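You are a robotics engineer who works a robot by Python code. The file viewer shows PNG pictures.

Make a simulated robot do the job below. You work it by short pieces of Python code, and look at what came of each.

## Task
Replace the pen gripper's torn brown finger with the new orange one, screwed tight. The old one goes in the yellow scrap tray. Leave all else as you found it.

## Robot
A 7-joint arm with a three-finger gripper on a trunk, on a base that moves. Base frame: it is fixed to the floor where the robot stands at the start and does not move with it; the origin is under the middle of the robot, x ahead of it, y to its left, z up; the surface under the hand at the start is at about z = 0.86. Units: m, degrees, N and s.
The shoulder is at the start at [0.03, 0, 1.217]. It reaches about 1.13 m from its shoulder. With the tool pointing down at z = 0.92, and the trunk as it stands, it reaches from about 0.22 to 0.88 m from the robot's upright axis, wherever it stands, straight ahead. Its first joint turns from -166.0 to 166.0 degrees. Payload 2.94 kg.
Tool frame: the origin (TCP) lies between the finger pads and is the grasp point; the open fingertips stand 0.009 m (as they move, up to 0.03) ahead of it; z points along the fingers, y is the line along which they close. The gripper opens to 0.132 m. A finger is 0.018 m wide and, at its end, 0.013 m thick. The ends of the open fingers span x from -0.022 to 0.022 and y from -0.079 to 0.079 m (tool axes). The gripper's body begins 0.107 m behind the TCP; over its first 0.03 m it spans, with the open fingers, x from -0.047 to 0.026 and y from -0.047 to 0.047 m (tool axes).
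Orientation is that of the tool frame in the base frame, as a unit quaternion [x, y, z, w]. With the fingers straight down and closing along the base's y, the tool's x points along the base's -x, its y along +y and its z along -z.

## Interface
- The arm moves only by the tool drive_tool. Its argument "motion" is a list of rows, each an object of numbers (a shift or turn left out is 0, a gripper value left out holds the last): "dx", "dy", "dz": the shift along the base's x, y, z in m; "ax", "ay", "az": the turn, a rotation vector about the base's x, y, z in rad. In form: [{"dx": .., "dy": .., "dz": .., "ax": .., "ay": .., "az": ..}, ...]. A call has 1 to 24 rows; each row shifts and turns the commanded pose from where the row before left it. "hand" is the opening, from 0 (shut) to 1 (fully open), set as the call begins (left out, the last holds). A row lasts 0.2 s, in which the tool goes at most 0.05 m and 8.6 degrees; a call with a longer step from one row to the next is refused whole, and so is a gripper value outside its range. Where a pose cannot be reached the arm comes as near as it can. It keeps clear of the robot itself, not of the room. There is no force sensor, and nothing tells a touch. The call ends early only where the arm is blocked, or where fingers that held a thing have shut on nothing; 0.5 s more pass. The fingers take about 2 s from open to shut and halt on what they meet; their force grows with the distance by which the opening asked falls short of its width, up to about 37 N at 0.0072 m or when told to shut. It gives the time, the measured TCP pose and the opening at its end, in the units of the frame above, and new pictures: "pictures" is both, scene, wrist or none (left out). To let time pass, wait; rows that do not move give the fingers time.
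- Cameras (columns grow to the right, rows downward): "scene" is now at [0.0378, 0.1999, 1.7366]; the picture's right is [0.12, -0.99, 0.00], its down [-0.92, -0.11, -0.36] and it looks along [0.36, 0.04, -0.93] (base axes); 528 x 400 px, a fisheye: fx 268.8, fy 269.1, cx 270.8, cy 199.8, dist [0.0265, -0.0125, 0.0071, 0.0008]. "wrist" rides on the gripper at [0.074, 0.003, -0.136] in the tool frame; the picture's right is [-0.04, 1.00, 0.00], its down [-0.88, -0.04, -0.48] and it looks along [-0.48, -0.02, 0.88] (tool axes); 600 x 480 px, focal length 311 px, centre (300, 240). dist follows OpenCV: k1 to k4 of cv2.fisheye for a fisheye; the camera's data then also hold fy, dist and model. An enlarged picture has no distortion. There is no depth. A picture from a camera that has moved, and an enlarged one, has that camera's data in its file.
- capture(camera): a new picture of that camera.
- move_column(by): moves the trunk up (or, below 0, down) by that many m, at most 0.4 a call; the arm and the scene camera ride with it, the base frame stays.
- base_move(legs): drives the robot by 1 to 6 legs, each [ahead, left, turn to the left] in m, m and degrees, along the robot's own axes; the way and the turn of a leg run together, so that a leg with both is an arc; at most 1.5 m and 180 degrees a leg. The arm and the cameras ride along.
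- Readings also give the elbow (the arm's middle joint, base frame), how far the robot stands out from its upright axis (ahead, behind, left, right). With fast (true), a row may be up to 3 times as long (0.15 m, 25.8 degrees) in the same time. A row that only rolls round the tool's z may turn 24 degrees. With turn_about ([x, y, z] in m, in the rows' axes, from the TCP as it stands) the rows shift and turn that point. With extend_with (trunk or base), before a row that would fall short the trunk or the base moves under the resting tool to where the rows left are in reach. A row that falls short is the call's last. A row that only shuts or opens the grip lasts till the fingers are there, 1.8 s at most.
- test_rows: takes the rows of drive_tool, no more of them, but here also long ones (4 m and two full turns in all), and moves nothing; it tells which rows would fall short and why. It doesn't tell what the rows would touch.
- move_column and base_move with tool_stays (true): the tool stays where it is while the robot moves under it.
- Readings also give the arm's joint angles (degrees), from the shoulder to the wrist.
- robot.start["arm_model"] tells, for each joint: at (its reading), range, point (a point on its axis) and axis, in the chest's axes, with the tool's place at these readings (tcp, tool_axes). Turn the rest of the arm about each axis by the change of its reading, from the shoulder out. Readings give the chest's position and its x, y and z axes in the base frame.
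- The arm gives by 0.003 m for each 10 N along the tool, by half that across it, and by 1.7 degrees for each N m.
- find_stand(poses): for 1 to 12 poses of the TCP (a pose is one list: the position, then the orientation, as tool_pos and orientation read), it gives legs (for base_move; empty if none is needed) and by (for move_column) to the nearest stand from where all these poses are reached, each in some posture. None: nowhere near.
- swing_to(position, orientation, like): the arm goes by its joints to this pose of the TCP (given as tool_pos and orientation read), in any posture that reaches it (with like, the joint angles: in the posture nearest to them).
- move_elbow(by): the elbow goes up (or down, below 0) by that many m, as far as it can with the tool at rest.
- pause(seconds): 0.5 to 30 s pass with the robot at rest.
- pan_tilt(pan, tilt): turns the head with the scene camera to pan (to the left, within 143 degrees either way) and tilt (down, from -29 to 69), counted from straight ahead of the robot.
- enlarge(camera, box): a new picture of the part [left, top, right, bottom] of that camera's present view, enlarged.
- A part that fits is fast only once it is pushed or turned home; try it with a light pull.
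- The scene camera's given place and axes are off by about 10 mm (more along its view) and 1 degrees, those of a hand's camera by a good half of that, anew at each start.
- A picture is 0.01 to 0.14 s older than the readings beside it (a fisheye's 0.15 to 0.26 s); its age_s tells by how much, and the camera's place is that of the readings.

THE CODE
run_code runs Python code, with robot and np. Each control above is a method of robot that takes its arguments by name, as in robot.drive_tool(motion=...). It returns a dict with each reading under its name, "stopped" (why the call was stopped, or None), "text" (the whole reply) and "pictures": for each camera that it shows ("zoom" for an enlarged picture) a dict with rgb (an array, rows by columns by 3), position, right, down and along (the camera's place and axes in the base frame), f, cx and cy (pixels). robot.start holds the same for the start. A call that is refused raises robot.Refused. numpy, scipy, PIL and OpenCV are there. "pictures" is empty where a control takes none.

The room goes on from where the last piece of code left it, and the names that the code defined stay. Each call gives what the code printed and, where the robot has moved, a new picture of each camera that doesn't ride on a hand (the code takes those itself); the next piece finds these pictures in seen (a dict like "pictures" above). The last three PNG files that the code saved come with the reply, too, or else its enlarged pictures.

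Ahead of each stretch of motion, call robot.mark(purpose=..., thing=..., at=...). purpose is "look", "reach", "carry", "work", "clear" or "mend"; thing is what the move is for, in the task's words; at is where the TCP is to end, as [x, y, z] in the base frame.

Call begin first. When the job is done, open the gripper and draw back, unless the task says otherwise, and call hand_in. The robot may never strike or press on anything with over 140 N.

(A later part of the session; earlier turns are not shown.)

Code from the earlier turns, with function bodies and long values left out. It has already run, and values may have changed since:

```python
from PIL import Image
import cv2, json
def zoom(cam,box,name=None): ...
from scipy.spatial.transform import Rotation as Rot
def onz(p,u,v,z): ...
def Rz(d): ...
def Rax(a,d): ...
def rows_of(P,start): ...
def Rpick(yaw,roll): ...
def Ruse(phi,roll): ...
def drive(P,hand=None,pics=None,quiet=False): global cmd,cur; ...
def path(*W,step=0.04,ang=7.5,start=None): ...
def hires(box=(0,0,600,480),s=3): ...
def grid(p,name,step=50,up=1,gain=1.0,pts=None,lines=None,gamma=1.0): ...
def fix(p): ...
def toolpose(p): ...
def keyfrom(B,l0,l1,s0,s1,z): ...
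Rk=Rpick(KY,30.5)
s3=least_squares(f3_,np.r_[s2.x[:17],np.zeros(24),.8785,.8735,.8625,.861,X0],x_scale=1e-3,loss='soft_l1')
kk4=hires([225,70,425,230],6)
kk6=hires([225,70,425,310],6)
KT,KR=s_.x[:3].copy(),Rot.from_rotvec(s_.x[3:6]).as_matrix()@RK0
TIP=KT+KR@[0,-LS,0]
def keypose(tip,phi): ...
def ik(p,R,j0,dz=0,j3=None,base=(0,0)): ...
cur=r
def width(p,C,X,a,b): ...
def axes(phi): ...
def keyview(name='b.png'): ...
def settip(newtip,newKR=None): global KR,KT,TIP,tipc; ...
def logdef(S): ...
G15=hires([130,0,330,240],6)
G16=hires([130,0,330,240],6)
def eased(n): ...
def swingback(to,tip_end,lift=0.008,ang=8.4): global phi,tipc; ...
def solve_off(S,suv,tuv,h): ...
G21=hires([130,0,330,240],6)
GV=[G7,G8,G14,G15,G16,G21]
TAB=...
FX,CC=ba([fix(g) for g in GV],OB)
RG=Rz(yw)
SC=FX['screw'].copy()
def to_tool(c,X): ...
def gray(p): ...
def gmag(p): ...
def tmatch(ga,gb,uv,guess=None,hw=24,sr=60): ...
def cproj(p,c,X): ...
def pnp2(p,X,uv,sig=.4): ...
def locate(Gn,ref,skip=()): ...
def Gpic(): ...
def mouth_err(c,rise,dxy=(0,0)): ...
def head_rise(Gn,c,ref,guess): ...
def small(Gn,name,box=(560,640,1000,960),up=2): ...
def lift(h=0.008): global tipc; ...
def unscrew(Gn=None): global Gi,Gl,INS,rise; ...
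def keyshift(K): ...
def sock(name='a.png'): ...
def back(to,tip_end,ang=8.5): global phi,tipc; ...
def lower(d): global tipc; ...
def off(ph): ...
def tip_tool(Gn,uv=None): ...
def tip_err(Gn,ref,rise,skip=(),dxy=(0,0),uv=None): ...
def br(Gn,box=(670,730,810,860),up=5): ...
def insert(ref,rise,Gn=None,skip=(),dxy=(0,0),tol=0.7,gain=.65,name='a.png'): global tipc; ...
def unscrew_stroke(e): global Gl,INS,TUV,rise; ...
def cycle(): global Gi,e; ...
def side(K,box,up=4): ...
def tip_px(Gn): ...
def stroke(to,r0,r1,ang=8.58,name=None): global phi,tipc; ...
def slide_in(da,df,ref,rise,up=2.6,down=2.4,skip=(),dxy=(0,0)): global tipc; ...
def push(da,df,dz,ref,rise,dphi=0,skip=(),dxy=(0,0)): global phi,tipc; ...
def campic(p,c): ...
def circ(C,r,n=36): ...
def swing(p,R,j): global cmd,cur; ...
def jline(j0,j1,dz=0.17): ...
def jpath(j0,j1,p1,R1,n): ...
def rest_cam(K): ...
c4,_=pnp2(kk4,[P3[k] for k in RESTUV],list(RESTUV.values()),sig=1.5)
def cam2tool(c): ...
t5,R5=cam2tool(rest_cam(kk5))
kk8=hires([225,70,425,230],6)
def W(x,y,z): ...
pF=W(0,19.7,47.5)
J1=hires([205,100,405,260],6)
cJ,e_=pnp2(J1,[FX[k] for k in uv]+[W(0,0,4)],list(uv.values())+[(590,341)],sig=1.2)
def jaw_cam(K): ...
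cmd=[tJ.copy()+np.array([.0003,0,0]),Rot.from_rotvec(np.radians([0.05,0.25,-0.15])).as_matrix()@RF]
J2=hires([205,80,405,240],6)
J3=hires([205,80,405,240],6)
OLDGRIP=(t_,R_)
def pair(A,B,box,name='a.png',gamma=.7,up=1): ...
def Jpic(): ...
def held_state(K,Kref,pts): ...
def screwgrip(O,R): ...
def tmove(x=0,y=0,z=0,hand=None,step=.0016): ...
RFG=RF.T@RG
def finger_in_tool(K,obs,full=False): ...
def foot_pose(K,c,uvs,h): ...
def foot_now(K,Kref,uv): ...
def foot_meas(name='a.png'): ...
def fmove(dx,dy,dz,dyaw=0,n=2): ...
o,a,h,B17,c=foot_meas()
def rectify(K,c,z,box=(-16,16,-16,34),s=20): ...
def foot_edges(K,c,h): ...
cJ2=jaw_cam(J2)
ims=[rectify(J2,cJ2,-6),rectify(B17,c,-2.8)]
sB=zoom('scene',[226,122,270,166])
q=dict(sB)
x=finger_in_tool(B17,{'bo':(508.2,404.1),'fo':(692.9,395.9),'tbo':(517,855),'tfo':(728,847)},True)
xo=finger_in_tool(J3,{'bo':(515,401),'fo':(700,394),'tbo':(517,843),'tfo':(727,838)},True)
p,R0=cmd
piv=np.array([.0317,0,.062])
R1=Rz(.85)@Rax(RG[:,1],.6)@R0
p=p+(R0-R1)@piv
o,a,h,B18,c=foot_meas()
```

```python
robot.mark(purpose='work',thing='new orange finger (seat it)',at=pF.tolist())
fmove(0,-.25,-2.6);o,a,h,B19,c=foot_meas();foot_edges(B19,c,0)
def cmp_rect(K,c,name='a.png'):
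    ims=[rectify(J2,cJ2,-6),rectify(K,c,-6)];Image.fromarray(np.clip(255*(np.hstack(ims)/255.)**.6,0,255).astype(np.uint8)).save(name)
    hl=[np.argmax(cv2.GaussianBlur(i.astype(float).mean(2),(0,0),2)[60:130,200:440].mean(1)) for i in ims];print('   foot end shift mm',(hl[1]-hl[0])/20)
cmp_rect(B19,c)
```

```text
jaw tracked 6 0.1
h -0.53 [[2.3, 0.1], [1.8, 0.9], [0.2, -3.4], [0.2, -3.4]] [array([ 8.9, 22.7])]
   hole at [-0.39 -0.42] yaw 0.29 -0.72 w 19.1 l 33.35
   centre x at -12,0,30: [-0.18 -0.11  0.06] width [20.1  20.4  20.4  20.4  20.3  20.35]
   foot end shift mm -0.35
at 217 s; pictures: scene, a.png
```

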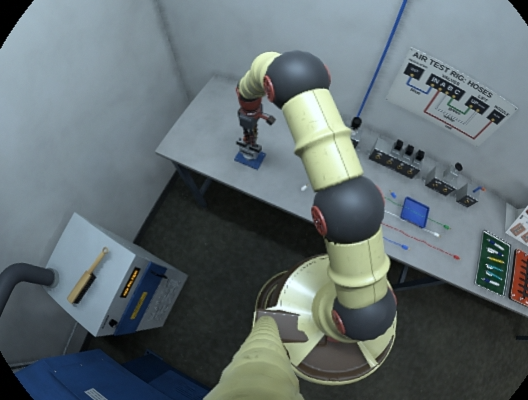

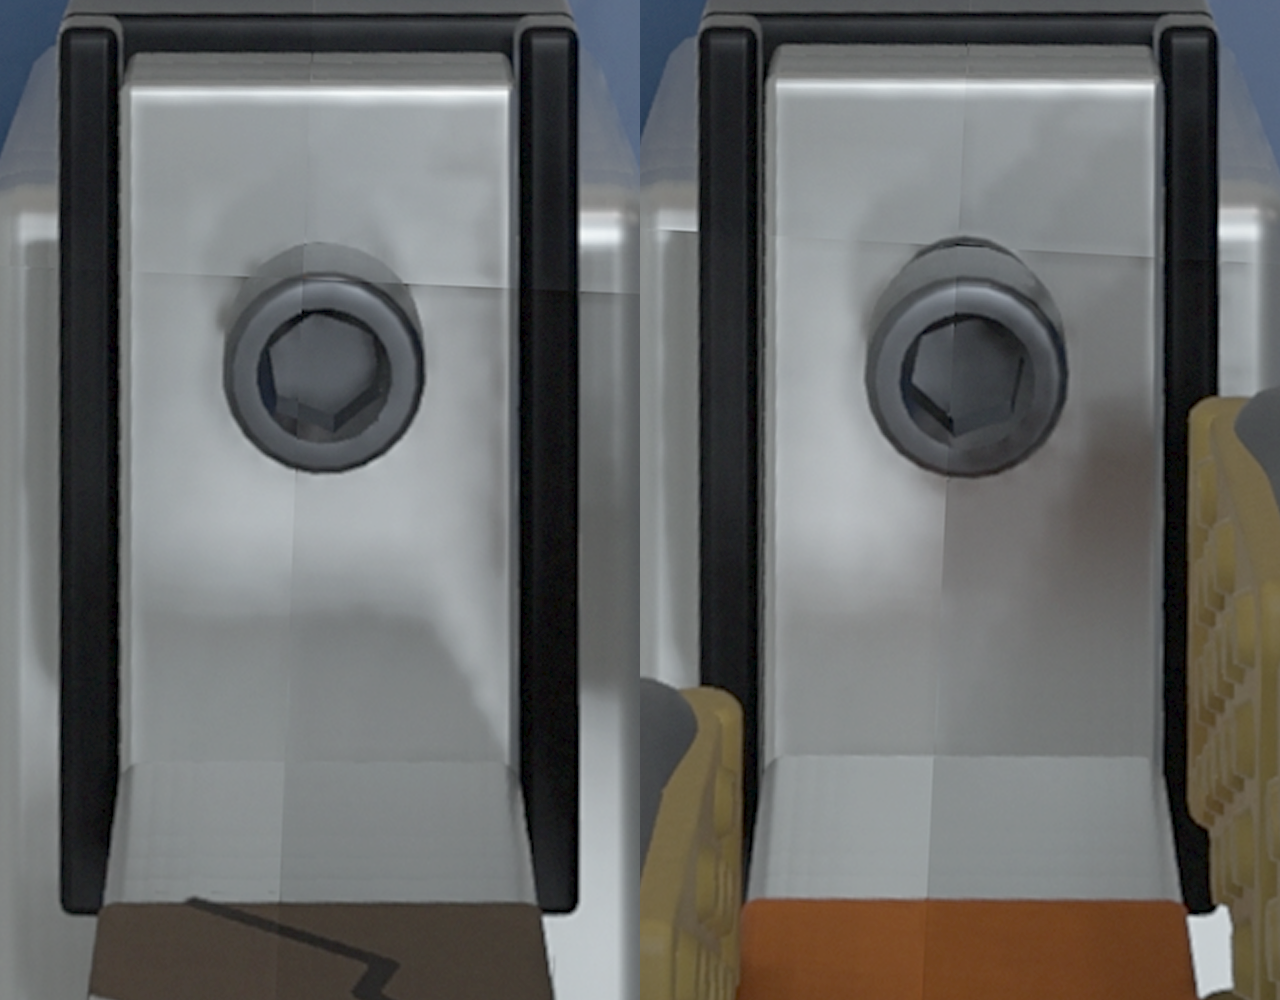

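```python
fmove(0,.25,-.6,n=2);o,a,h,B20,c=foot_meas();foot_edges(B20,c,0);cmp_rect(B20,c)
```

```text
jaw tracked 6 0.12
h -0.68 [[2.2, 0.0], [1.8, 0.8], [0.1, -3.8], [0.1, -3.8]] [array([ 8.6, 22.1])]
   hole at [-0.41 -0.36] yaw 0.3 -0.66 w 19.09 l 33.3
   centre x at -12,0,30: [-0.21 -0.14  0.02] width [20.05 20.4  20.35 20.35 20.35 20.35]
   foot end shift mm -0.3
at 218 s; pictures: scene, a.png
```

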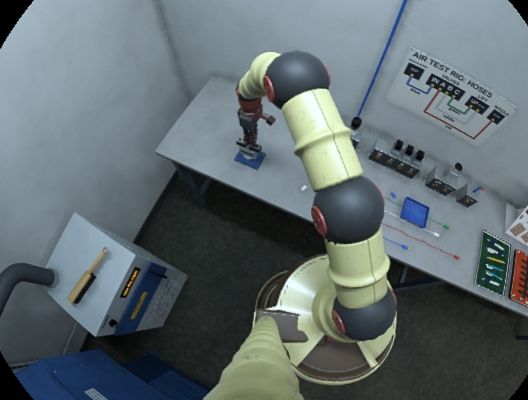

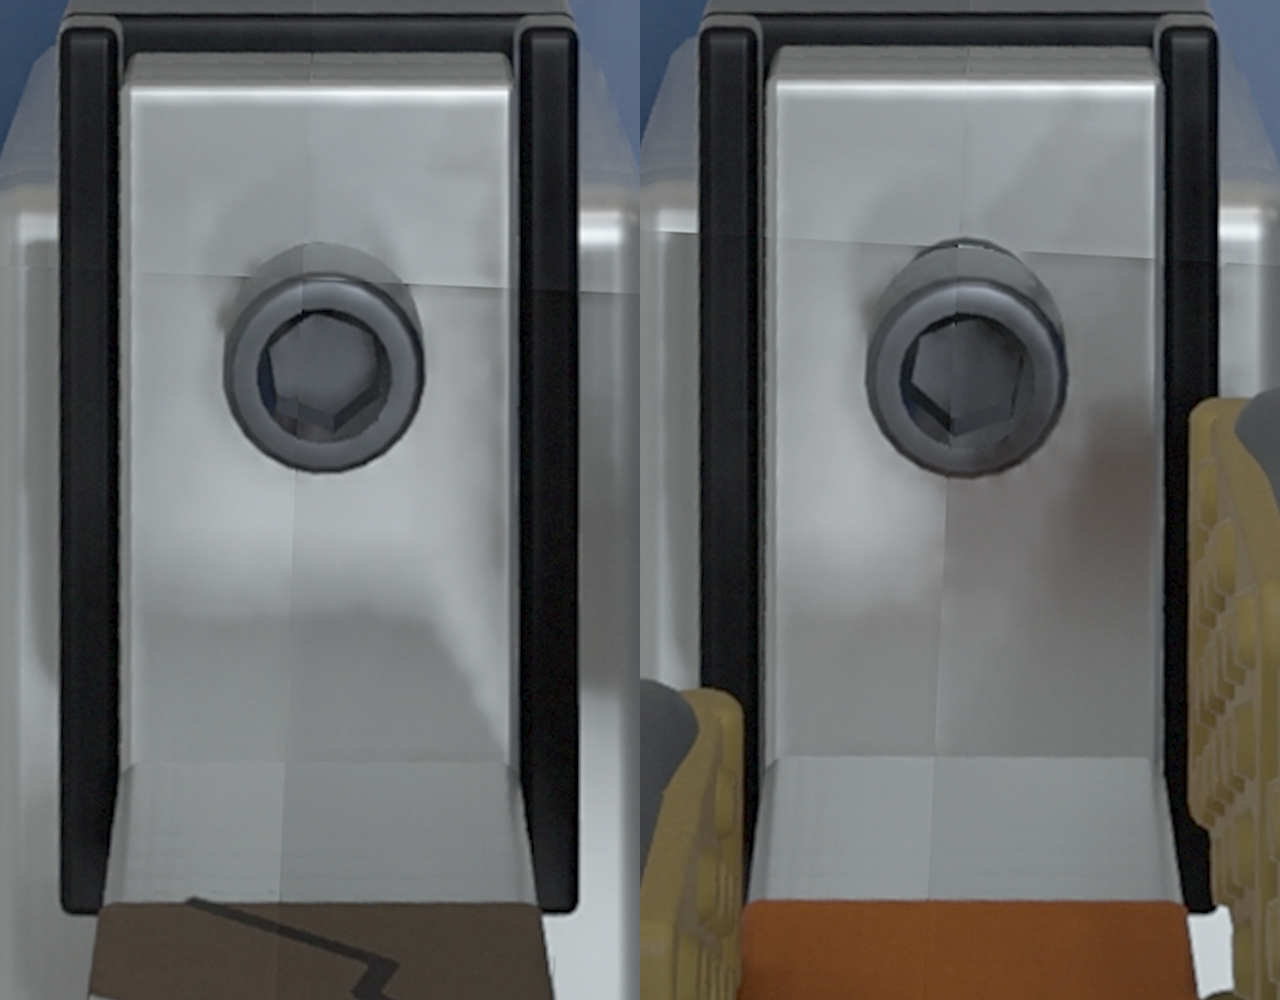

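```python
p,R1=cmd
robot.mark(purpose='clear',thing='new orange finger',at=(p+[0,0,.03]).tolist())
drive([(p,R1)],hand=.032/.132)
drive(path((p+[0,0,.008],R1,.008),(p+[0,0,.03],R1,.022)))
B21=hires([205,100,405,260],6);c=jaw_cam(B21);foot_edges(B21,c,0)
ims=[rectify(J1,cJ,-6),rectify(B21,c,-6)];Image.fromarray(np.clip(255*(np.hstack(ims)/255.)**.6,0,255).astype(np.uint8)).save('a.png')
ims=[rectify(J1,cJ,3.6,(-6,6,-6,6),50),rectify(B21,c,3.6,(-6,6,-6,6),50)];Image.fromarray(np.clip(255*(np.hstack(ims)/160.)**.6,0,255).astype(np.uint8)).save('b.png')
t_,R_=cam2tool(c);print((t_-cmd[0])*1e3,np.degrees(Rot.from_matrix(R_@cmd[1].T).as_rotvec()))
```

```text
t 218.3 pos [0.6402, 0.3322, 1.0299] gap 0.0317 J [-28.5, 51.1, 10.9, 78.4, 0.6, 39.6, -43.5] stop None
   err mm [ 1.7494 -1.09   -0.9744] deg [ 0.0579 -0.1186 -0.0414]
t 219.4 pos [0.6414, 0.3332, 1.0615] gap 0.0317 J [-28.4, 48.8, 10.2, 79.0, 0.6, 41.9, -43.5] stop None
   err mm [ 2.9494 -0.09    0.6256] deg [ 0.0579 -0.1186 -0.0414]
   jaw tracked 9 0.12
   centre x at -12,0,30: [-0.22 -0.24 -0.28] width [20.05 20.05 20.1  20.1  20.1  20.15]
[ 3.4878  0.7703 -0.1134] [-0.0111 -0.1806  0.0715]
at 219 s; pictures: scene, a.png, b.png
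```

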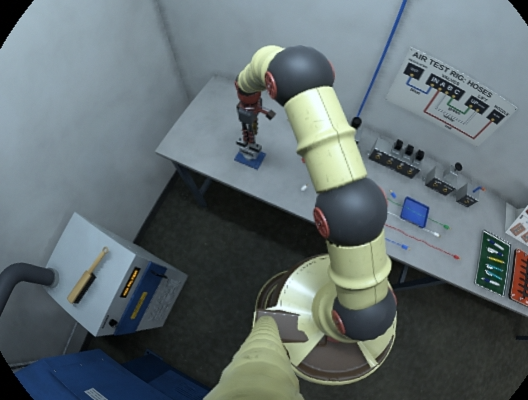

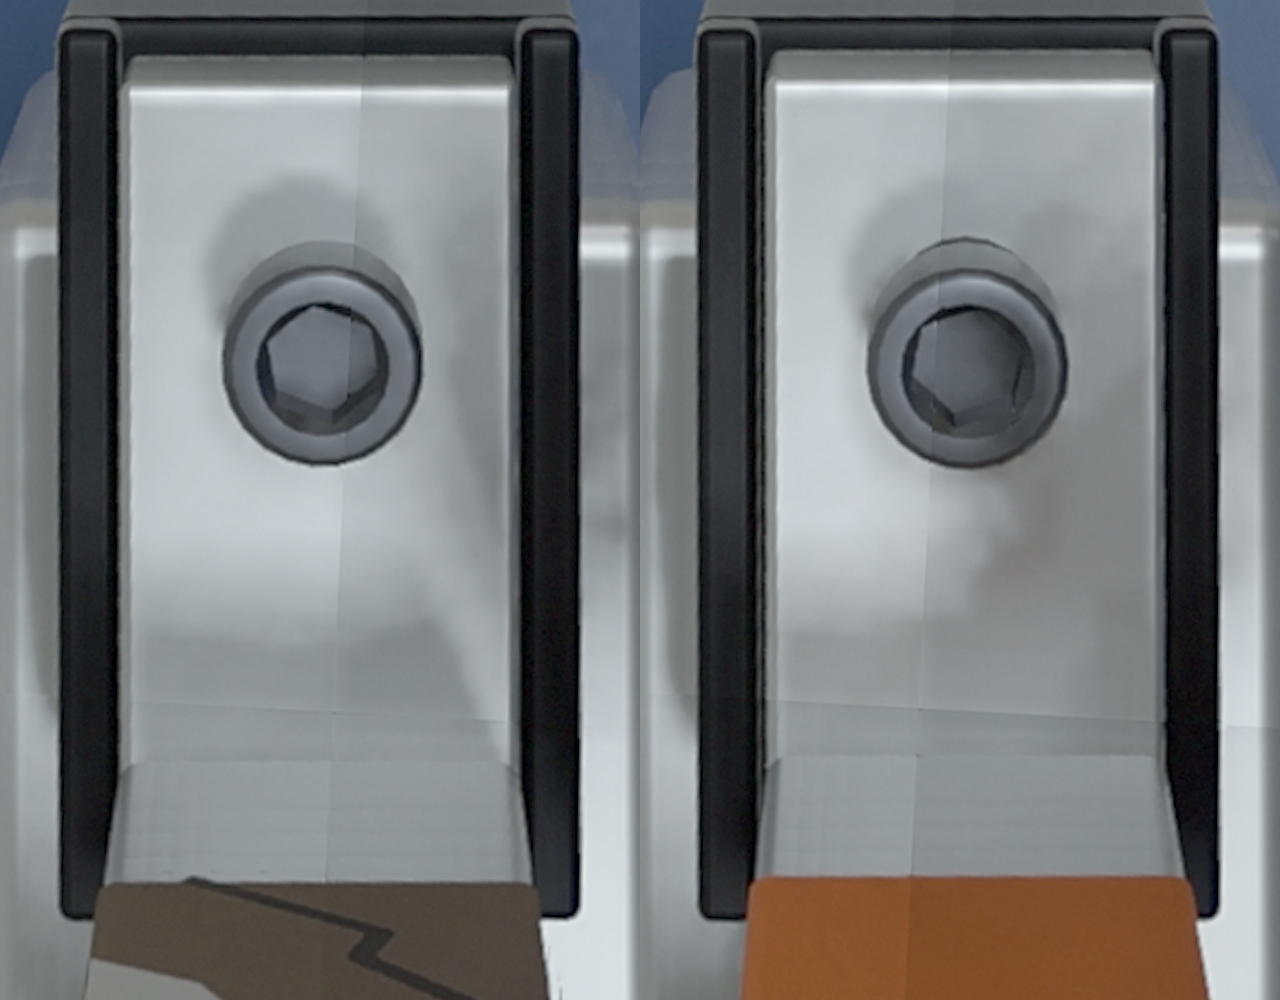

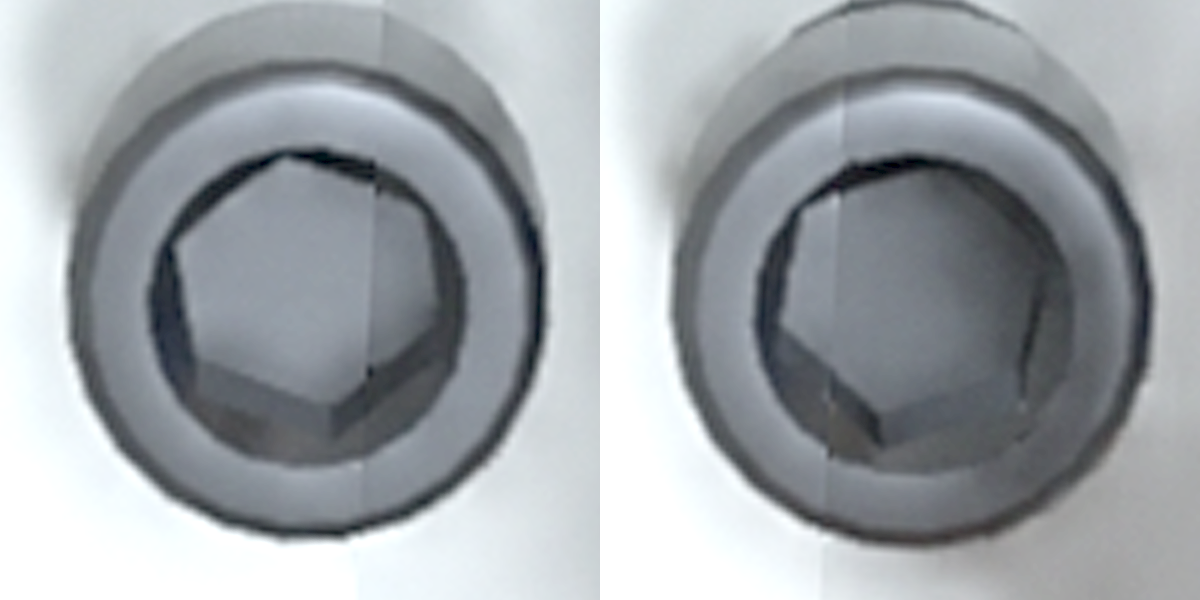

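```python
cmd[0]=cmd[0]+np.array([2.8,0,0])*1e-3
zt=s3.x[41]
K0,Y0=keyfrom(campic(kk4,c4),(456,520),(475,875),(150,378),(370,388),zt)
K1,Y1_=keyfrom(campic(kk8,rest_cam(kk8)),(473,520),(489,861),(168,371),(390,380),zt)
Rk2=Rpick(Y1_,30.5);pk2=K1+Rk2@(Rk.T@(t5-K0))+Rk2[:,2]*.002;print(pk2,(K1-K0)*1e3,Rk.T@(t5-K0))
robot.mark(purpose='reach',thing='hex key',at=pk2.tolist())
p=cmd[0]
P=path((p+[-.008,-.025,.015],Rpick(66,0),.03),([.49,0.02,1.05],Rpick(12,14)),(pk2-Rk2[:,2]*.06,Rk2),(pk2-Rk2[:,2]*.022,Rk2,.015),ang=8.4,step=.045)
t=robot.test_rows(motion=rows_of(P+[(pk2,Rk2)],cmd))['text'];print(t,len(P));assert 'every row' in t
drive(P+P[-1:],hand=.014/.132)
kk9=hires([225,70,425,230],6);grid(kk9,'a.png',gamma=.7);t_,R_=cam2tool(rest_cam(kk9));print(Rk2.T@(pk2-t_)*1e3,np.degrees(Rot.from_matrix(R_@Rk2.T).as_rotvec()))
```

```text
corner [ 0.3642 -0.1665  0.8801] yaw -22.45774369783211 short yaw -112.47579374264397 long 0.044971829882187946 short 0.032645540139923636
   rest tracked 8 0.12
corner [ 0.365  -0.163   0.8801] yaw -22.461201201817172 short yaw -112.18109433675994 long 0.044991693802596225 short 0.03287184072120827
[ 0.4084 -0.1685  0.8963] [0.7982 3.5265 0.    ] [-0.0422  0.0005 -0.0239]
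every row is in reach 18
t 224.0 pos [0.4107, -0.1593, 0.9154] gap 0.0136 J [4.6, 32.4, 51.1, 90.9, -64.3, 32.3, 80.4] stop None
   err mm [-2.0147 -1.148   0.1583] deg [ 0.1129 -0.1024  0.2513]
   rest tracked 8 0.14
[-1.1289 -0.0283 23.377 ] [ 0.0997 -0.0547  0.5803]
at 224 s; pictures: scene, a.png
```

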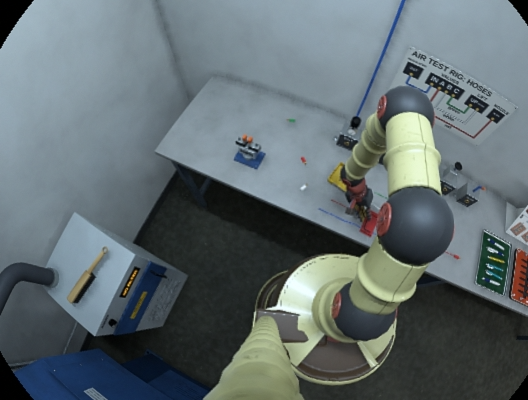

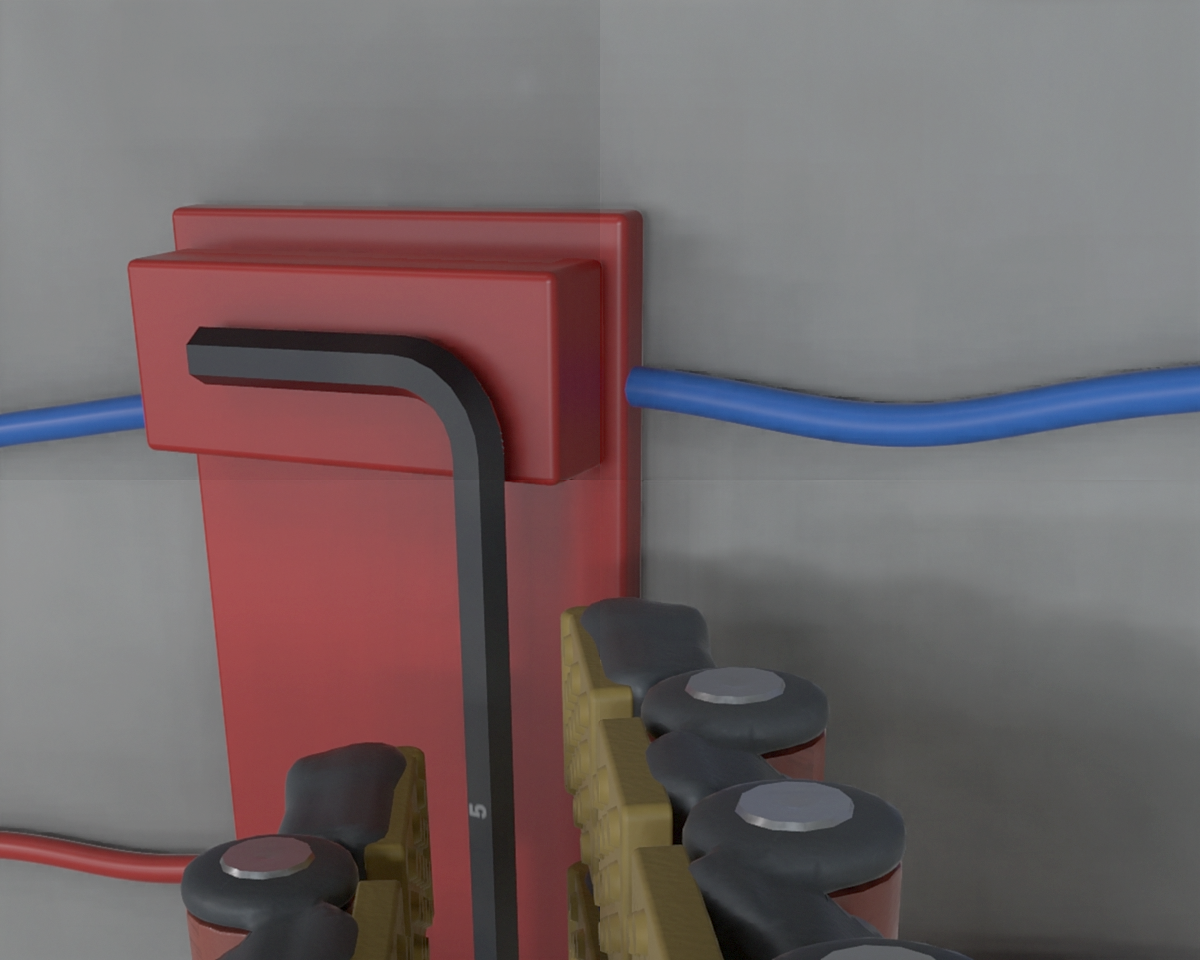

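```python
cmd=[t_.copy(),Rz(.45)@Rk2];p=pk2+Rk2@[0,-.0004,.0008]
drive(path((p-Rk2[:,2]*.005,Rk2,.01),(p,Rk2,.0025)),quiet=True)
drive([(p,Rk2)],hand=0)
kk10=hires([225,70,425,230],6);t10,R10=cam2tool(rest_cam(kk10));print(R10.T@(K1-t10)*1e3);grid(kk10,'a.png',gamma=.7)
robot.mark(purpose='carry',thing='hex key to the screw',at=[.675,.30,1.035])
drive(path((p+[0,0,.012],Rk2,.006),(p+[.02,.03,.12],Rk2,.03)))
kk11=hires([225,70,425,310],6);keyshift(kk11);print((toolpose(kk11)[0]-cmd[0])*1e3)
Image.fromarray(np.vstack([np.hstack([side(k,b) for b in((130,320,230,420),(440,830,540,930),(465,1240,565,1340))]) for k in(kk6,kk11)])).save('b.png')
```

```text
t 226.2 pos [0.4065, -0.1709, 0.8951] gap 0.0051 J [6.3, 34.6, 52.6, 88.2, -66.7, 31.8, 81.9] stop None
   err mm [-1.6619 -1.7355 -0.6996] deg [ 0.0003  0.0532 -0.1488]
   rest tracked 3 0.02
[42.2634 -1.7105 21.7525]
t 228.1 pos [0.4274, -0.1412, 1.0145] gap 0.0051 J [2.1, 22.9, 43.9, 99.9, -51.9, 36.9, 69.1] stop None
   err mm [-0.7619 -2.0355 -1.2996] deg [-0.0055  0.0236 -0.2572]
   key shift px: 5 [ 1.1 18.6] end [ 0.9 18.1] bend [-0.3 16.3] 0.74 0.98 0.94
[-0.8937 -1.4355 -1.8835]
at 228 s; pictures: scene, a.png, b.png
```

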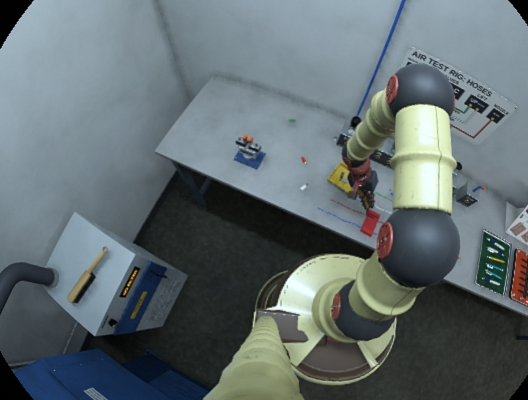

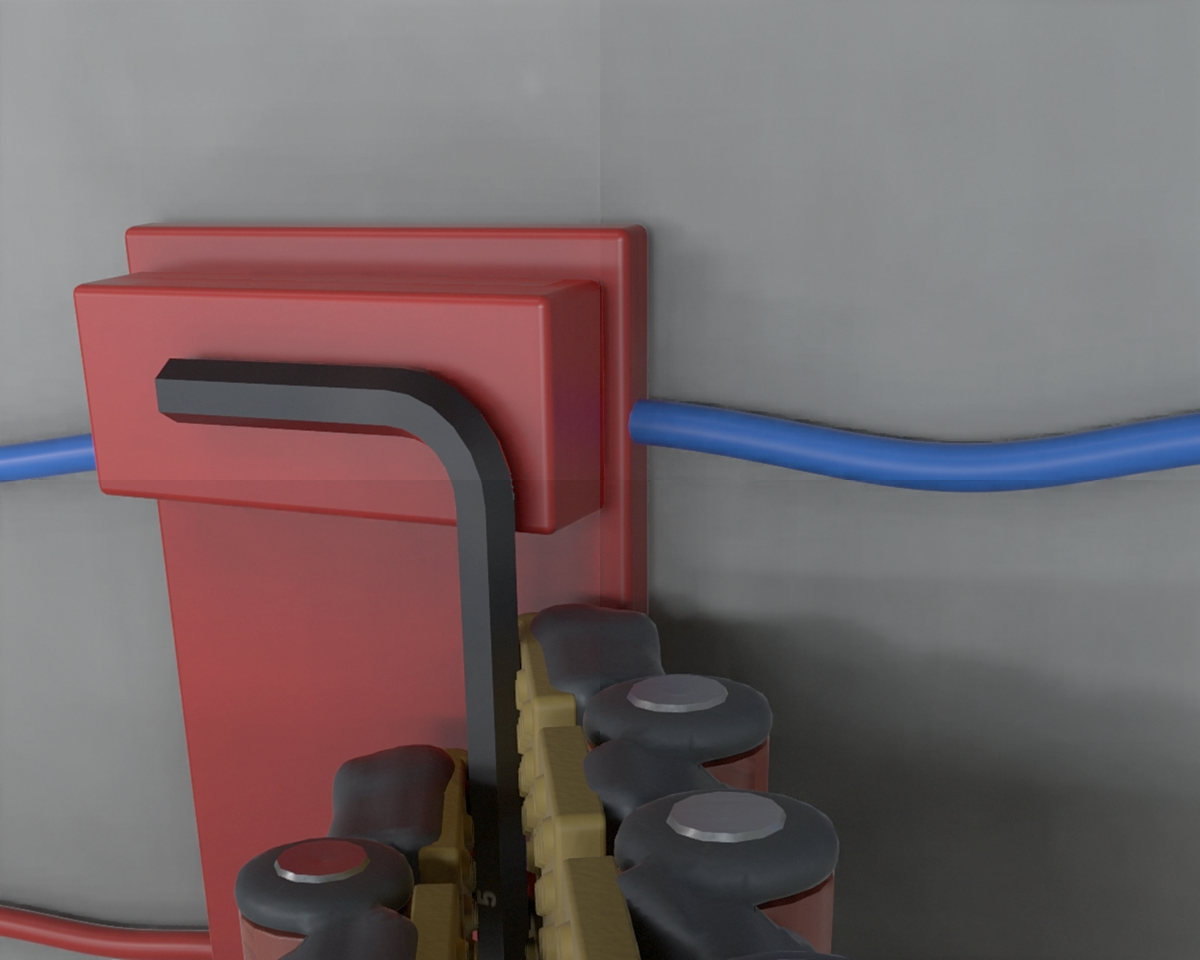

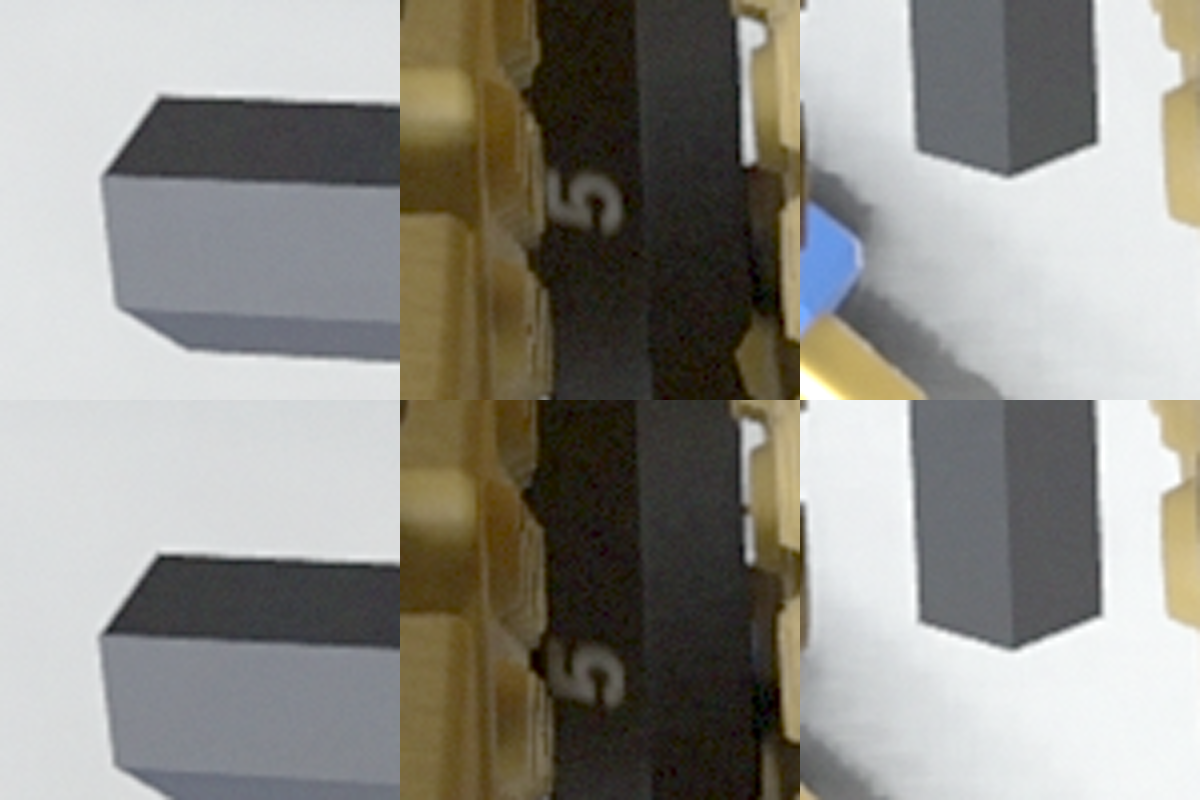

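```python
kk6_old=kk6;kk6=kk11
def keyshift(K):
    ga,gb=gray(kk6),gray(K);U=[(487,899),(517,1290),(440,416)];u5,s5=tmatch(ga,gb,U[0],hw=12,sr=32)
    ue,se=tmatch(gmag(kk6),gmag(K),U[1],hw=24,sr=40);ub,sb=tmatch(gmag(kk6),gmag(K),U[2],hw=50,sr=32)
    d=[None if u is None else (u-u0).round(1) for u,u0 in zip((u5,ue,ub),U)];print('   key shift px: 5',d[0],'end',d[1],'bend',d[2]);return d
cmd[0]=cmd[0]+np.array([-.9,-1.7,-1.4])*1e-3
settip(TIP+KR@np.array([-.57,1.35,2.45])*1e-3+np.array([-.001,0,-.002]));TIPH=0.0;TUV=np.array([743.8,809.5]);print(KR.T@(tip_tool(G21,TUV)-TIP)*1e3)
j0=np.array(cur['joint angles']);ch=np.array(cur['chest position']);pm,Rm=np.array([.60,.05,1.10]),Ruse(-35,48);jm,_=ik(pm,Rm,np.array([14,15,48,92,-97,-36,130.]),.17)
P=jpath(j0,jm,pm,Rm,11);phi=0.4;tipc=SC+[0,0,.012]
P2=path(keypose(tipc+[-.005,-.025,.035],phi-4),(*keypose(tipc+[0,0,.008],phi),.016),(*keypose(tipc,phi),.004),start=P[-1],step=.042)
t=robot.test_rows(motion=rows_of(P+P2[-1:]+[keypose(SC,f_) for f_ in(-40,-80,-120,-160)],cmd))['text'];print(t,len(P+P2),jm);assert 'every row' in t
drive(P+P2);assert cur['joint angles'][5]<0
Gn=Gpic();grid(fix(Gn),'a.png',gamma=.7,pts=list(FX.values()))
```

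```text
[ 0.1336  0.     -0.9138]
every row is in reach 22 [ 11.4947  14.62    50.2014  91.8138 -94.6676 -37.9304 126.2196]
t 233.6 pos [0.6777, 0.3003, 1.0373] gap 0.0051 J [-5.6, 62.0, 10.9, 78.8, -102.4, -63.4, 123.0] stop None
   err mm [-0.2876  0.5187 -0.7111] deg [-0.346   0.3746  0.0044]
at 234 s; pictures: scene, a.png
```

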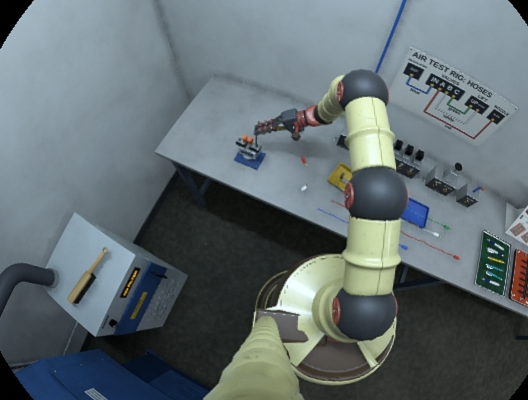

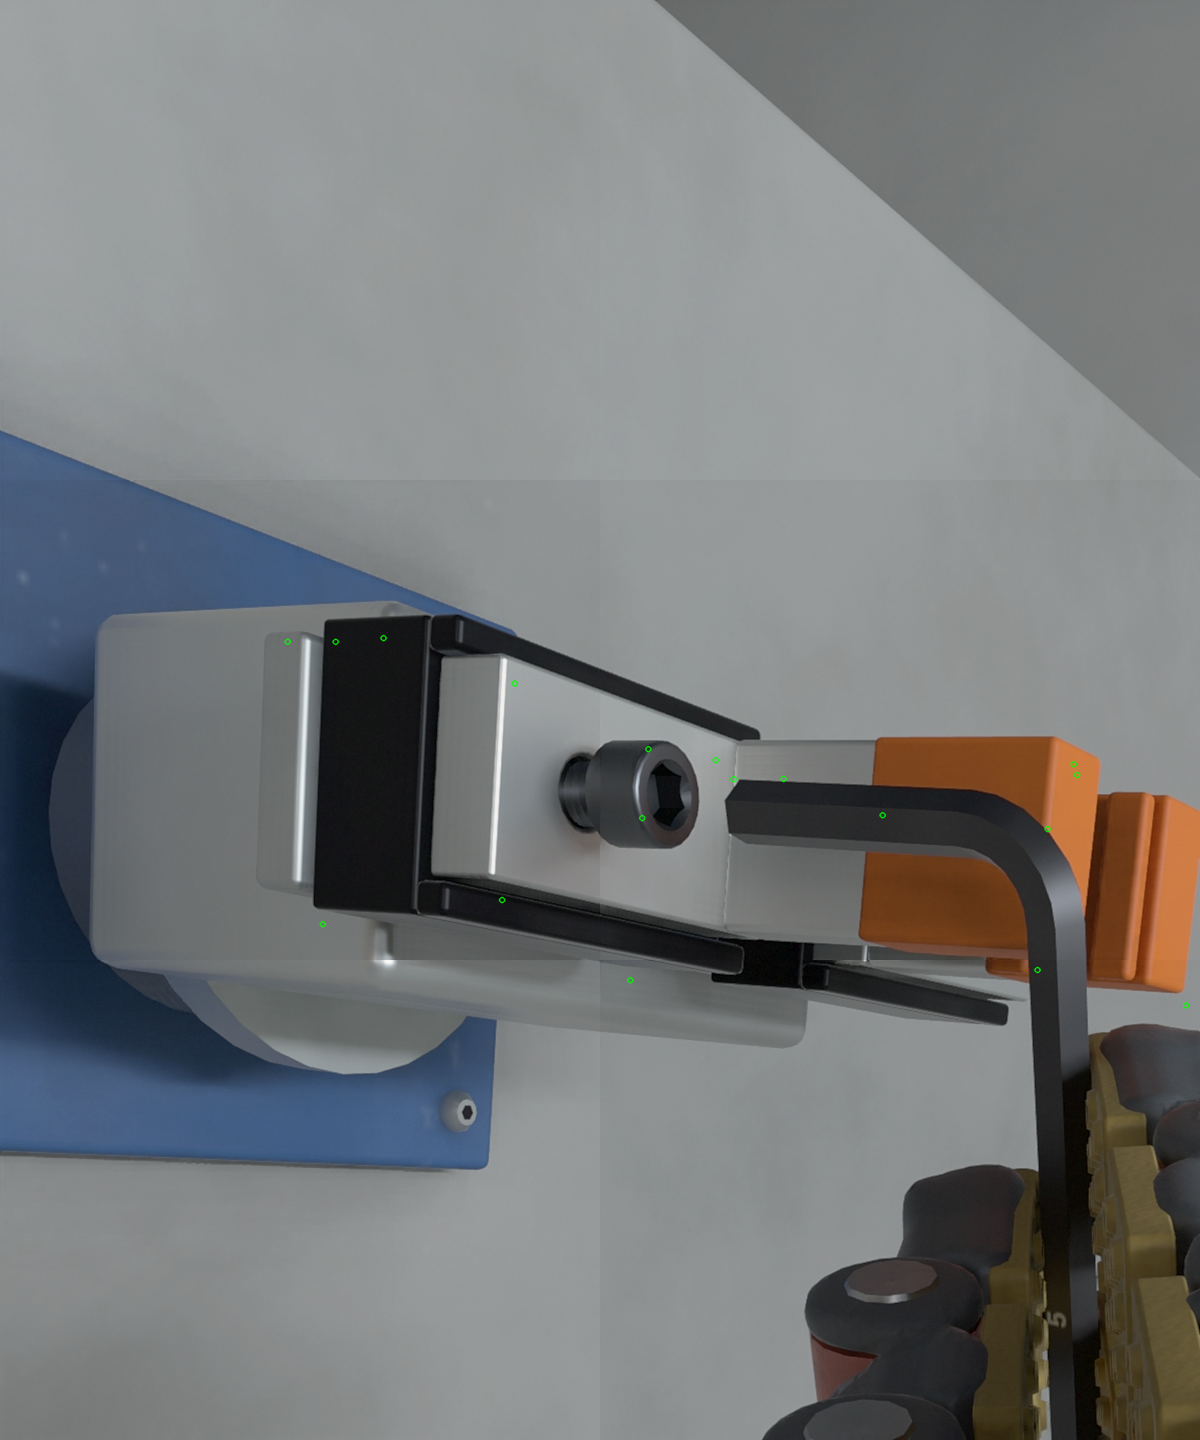

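```python
for k in('foot fo','foot bo','foot fi','top bo'): FX[k+' old']=FX[k].copy()
FX['bolt bl']=W(34.7,89.2,-109.5);FX['jaw2 bi']=W(13.1,47.6,-27.35);FX['nfoot fo']=FX['foot fo']+RG@[-.00028,-.0003,0];FX['nfoot bo']=FX['foot bo']+RG@[-.00028,-.0003,0]
uv={'jaw fo':(325,620),'jaw bo':(313,907),'bolt bl':(467,1112),'nfoot fo':(502,657),'nfoot bo':(492,875),'jaw2 bi':(712,981),'or tbo':(1184,989)}
c,e_=pnp2(Gn,[FX[k] for k in uv],list(uv.values()),sig=1.0);print(e_,[(cproj(Gn,c,FX[k])-u).round(1).tolist() for k,u in uv.items()])
GV.append(Gn);CC.append(c)
for k,u in uv.items(): TAB.setdefault(k,{})[6]=u
TAB['bolt bl'][4]=(445,1293);TAB['jaw2 bi'][4]=(766,1109);print(cproj(G16,CC[4],FX['bolt bl']),cproj(G16,CC[4],FX['jaw2 bi']))
m=RG.T@(onz(campic(Gn,c),669,794,SC[2]+.004)-SC)*1e3;print('mouth',m)
rise=4.0;DXY=(RG@np.array([-.35,.15,0]))[:2];T0=SC.copy()
print(tip_err(Gn,6,rise,dxy=DXY,uv=TUV))
ims=rectify(Gn,c,3.6,(-6,6,-6,6),50);Image.fromarray(np.clip(255*(ims/120.)**.5,0,255).astype(np.uint8)).save('b.png')
```

```text
0.5250540107256185 [[0.2, -0.0], [-0.1, -1.3], [0.7, 0.6], [1.5, -0.0], [-0.7, 1.6], [-0.9, -0.4], [0.1, 0.1]]
[ 444.8263 1293.5828] [ 764.5949 1108.7096]
mouth [-0.4301  0.1054  4.    ]
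   tracked 6 median px 0.02
[-1.2485 -0.7823 -7.9469]
at 234 s; pictures: b.png
```

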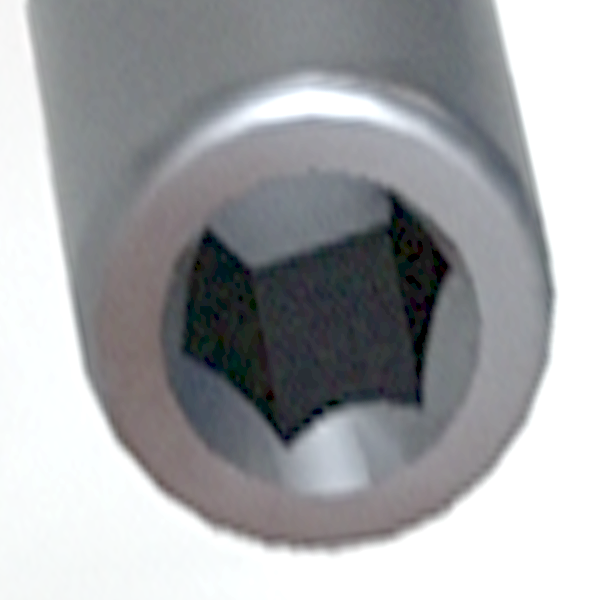

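```python
SKIP=('foot fo','foot bo','foot fi','top bo','patch','crack')
robot.mark(purpose='work',thing='hex key into the screw',at=keypose(SC,phi)[0].tolist())
e=tip_err(Gn,6,rise,dxy=DXY,uv=TUV);a_,f_=axes(phi);phi=-2.
t1=tipc+(a_*e[0]+f_*e[1])*.7e-3;tipc=t1+[0,0,(e[2]+1.8)*1e-3]
drive([keypose(t,phi) for t in(t1*.6+tipc*.4,t1*.2+tipc*.8,tipc,tipc)],quiet=True)
e,Gi=insert(6,rise,skip=SKIP,dxy=DXY,tol=.55,gain=.55)
```

```text
tracked 6 median px 0.02
   tracked 6 median px 0.22
to go [-0.7294  0.3509 -1.4892] cmd [-0.8701 -0.5537  5.8531]
   tracked 6 median px 0.29
to go [-0.0715 -0.6995 -1.3073] cmd [-1.2642 -0.3468  5.7017]
   tracked 6 median px 0.17
to go [-0.2128 -0.8245 -1.0626] cmd [-1.317  -0.7299  5.6959]
   tracked 6 median px 0.21
to go [ 0.3212 -0.6159 -1.9378] cmd [-1.4498 -1.179   5.8858]
Traceback (most recent call last):
  File "code99", line 7, in <module>
    e,Gi=insert(6,rise,skip=SKIP,dxy=DXY,tol=.55,gain=.55)
         ~~~~~~^^^^^^^^^^^^^^^^^^^^^^^^^^^^^^^^^^^^^^^^^^^
  File "code52", line 16, in insert
    else: raise RuntimeError('not centred')
          ^^^^^^^^^^^^^^^^^^^^^^^^^^^^^^^^^
RuntimeError: not centred
at 237 s; pictures: scene, 809_zoom.png, 810_zoom.png, 811_zoom.png
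```

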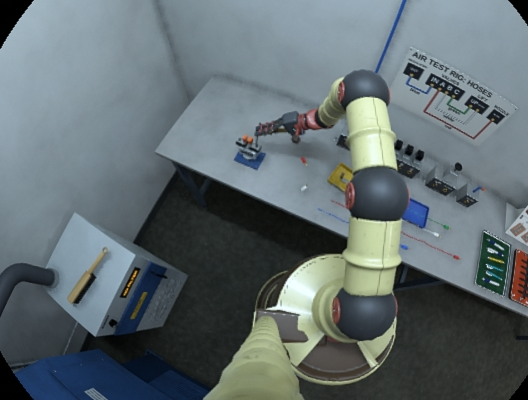

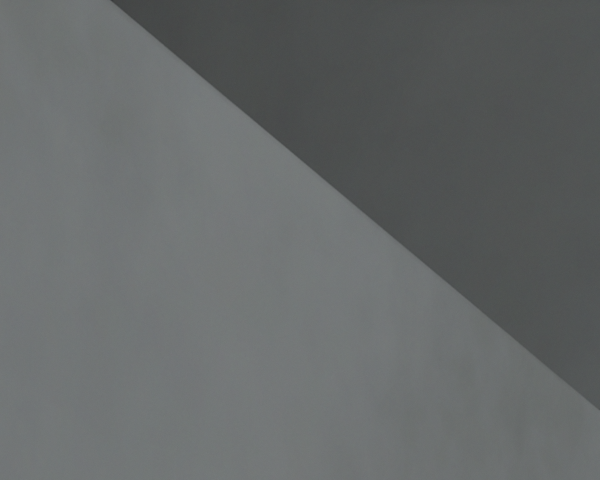

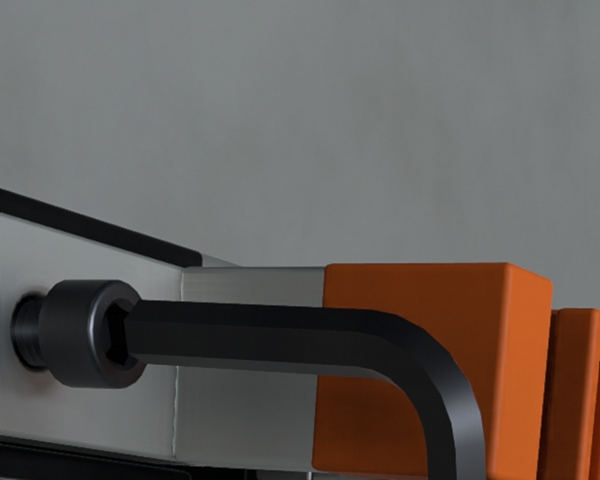

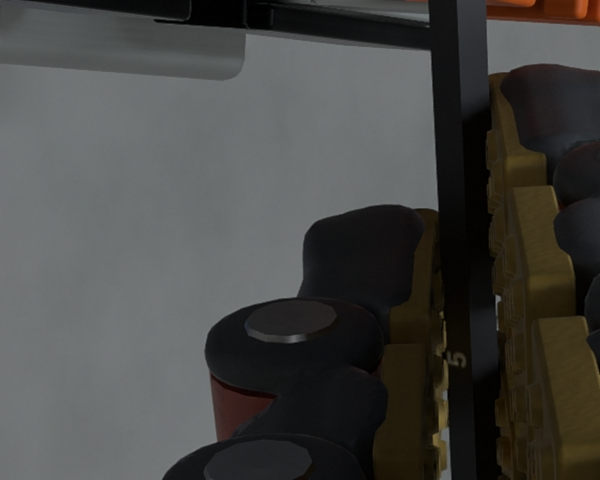

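```python
e,Gi=insert(6,rise,skip=SKIP,dxy=DXY,tol=.8,gain=.5)
```

```text
tracked 6 median px 0.17
to go [-0.0808 -0.4872 -0.8514] cmd [-1.2851 -1.5237  5.3756]
   tracked 6 median px 0.2
in [-0.0255 -0.2859  3.1477] cmd [-1.3339 -1.7658  1.7242]
at 238 s; pictures: scene, a.png
```

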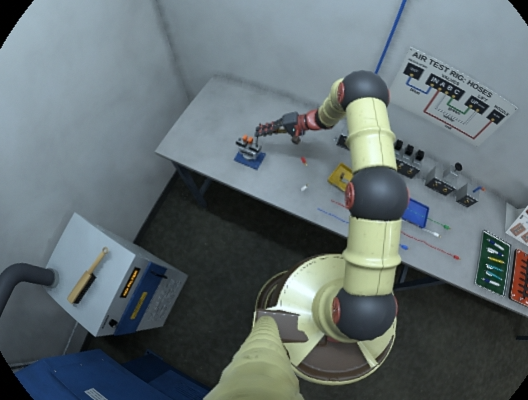

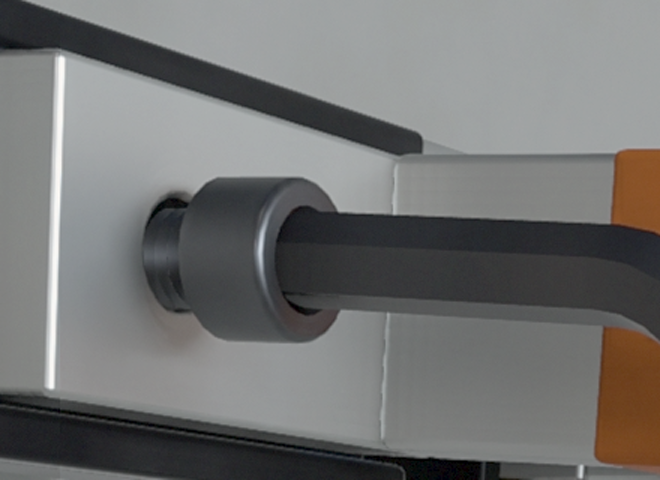

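```python
ER=0.0;BIAS=0.0;C0=np.r_[SC[:2]+np.array([-1.1,-1.8])*1e-3,tipc[2]-(1.3+rise)*1e-3]
robot.mark(purpose='work',thing='screw of the new finger (screw in)',at=keypose(SC,-160)[0].tolist())
S=stroke(-26,rise,rise,ang=6,name='b.png');Gn=Gpic();c=locate(Gn,3,SKIP);print(tip_err(Gn,3,rise,SKIP,uv=TUV));small(Gn,'a.png',up=1.5)
for k in('foot fo','foot bo'):
    u,s=tmatch(gmag(G15),gmag(Gn),cproj(G15,CC[3],FX[k]),cproj(Gn,c,FX[k]));print(k,RG.T@(onz(campic(Gn,c),*u,FX[k][2])-FX[k])*1e3,s)
```

```text
phi -26 actual-T0 [-1.5884 -1.6438 -0.3976] defl a,f,z [-0.4624 -0.0594 -0.8218] rot a,f,z [-0.2009  0.3491 -0.2077]
   tracked 7 median px 0.21
   tracked 7 median px 0.21
[-0.0225  0.5296  4.2544]
foot fo [-0.2316 -0.2513  0.    ] 0.7969493269920349
foot bo [-0.2714 -0.398   0.    ] 0.9206509590148926
at 239 s; pictures: scene, b.png, a.png
```

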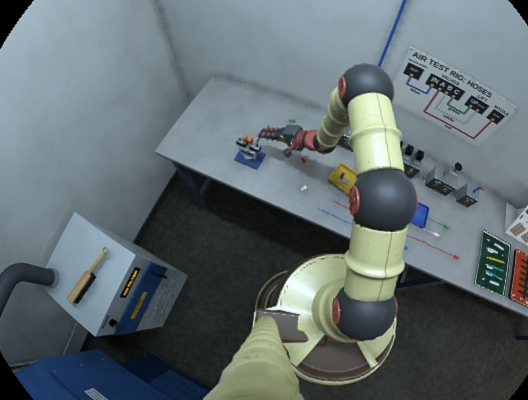

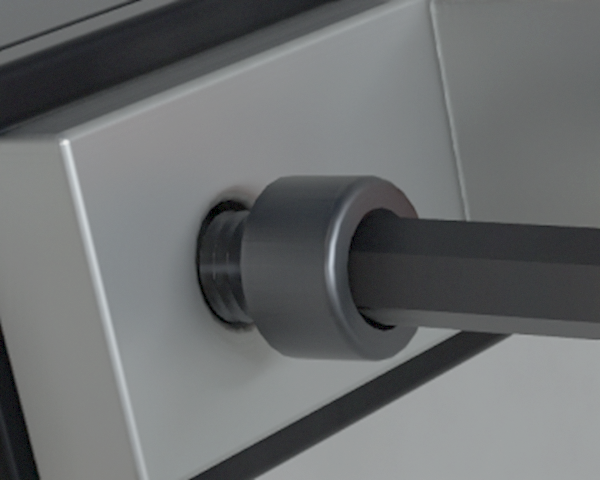

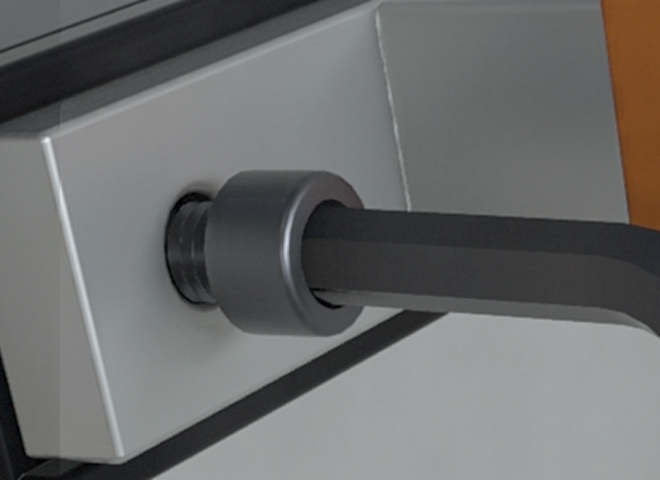

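```python
def foot_shift(Gn,c,ref,keys=('foot fo','foot bo')):
    out=[]
    for k in keys:
        u,s=tmatch(gmag(GV[ref]),gmag(Gn),cproj(GV[ref],CC[ref],FX[k]),cproj(Gn,c,FX[k]),sr=30)
        if u is not None: out.append((RG.T@(onz(campic(Gn,c),*u,FX[k][2])-FX[k])*1e3)[:2])
    print('   foot shift',np.round(out,2).tolist());return np.mean(out,0)
C0[:2]+=np.array([.1,.3])*1e-3
S=stroke(-70,rise,rise-.25);Gn=Gpic();c=locate(Gn,2,SKIP);print(tip_err(Gn,2,rise-.15,SKIP,uv=TUV));fs=foot_shift(Gn,c,2);small(Gn,'a.png',up=1.5)
assert abs(fs).max()<.7
S=stroke(-160,rise-.25,rise-.45)
robot.mark(purpose='work',thing='hex key (re-seat in the screw)',at=keypose(SC,20)[0].tolist())
lift(.008);Gl=Gpic();small(Gl,'b.png',up=1.5);c=locate(Gl,5,SKIP);print('RISE',head_rise(Gl,c,5,rise-.4),tip_err(Gl,5,rise-.4,SKIP,uv=TUV));foot_shift(Gl,c,5,('foot fo','foot fi'));keyshift(hires([225,70,425,310],6))
```

```text
phi -70 actual-T0 [-2.077  -0.9181  1.6243] defl a,f,z [-0.9151 -0.813   1.4501] rot a,f,z [-0.3213  0.2589  0.4467]
   tracked 10 median px 0.12
   tracked 10 median px 0.12
[-0.2768  0.0704  2.618 ]
   foot shift [[-0.29, -0.31], [0.12, -0.14]]
phi -160 actual-T0 [-0.3762  0.653   0.0337] defl a,f,z [-1.3226 -1.8098  0.0595] rot a,f,z [-0.2411  0.2534  0.1061]
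   tracked 8 median px 0.15
   tracked 8 median px 0.15
RISE (np.float64(3.59), np.float64(0.03), 0.91) [-2.2452 -0.9119 -3.9492]
   foot shift [[-0.28, -0.24], [-0.28, -0.29]]
   key shift px: 5 [-0.1 -3.5] end [ -0.9 -11.3] bend [-0.7 -2.2]
at 246 s; pictures: scene, a.png, b.png
```

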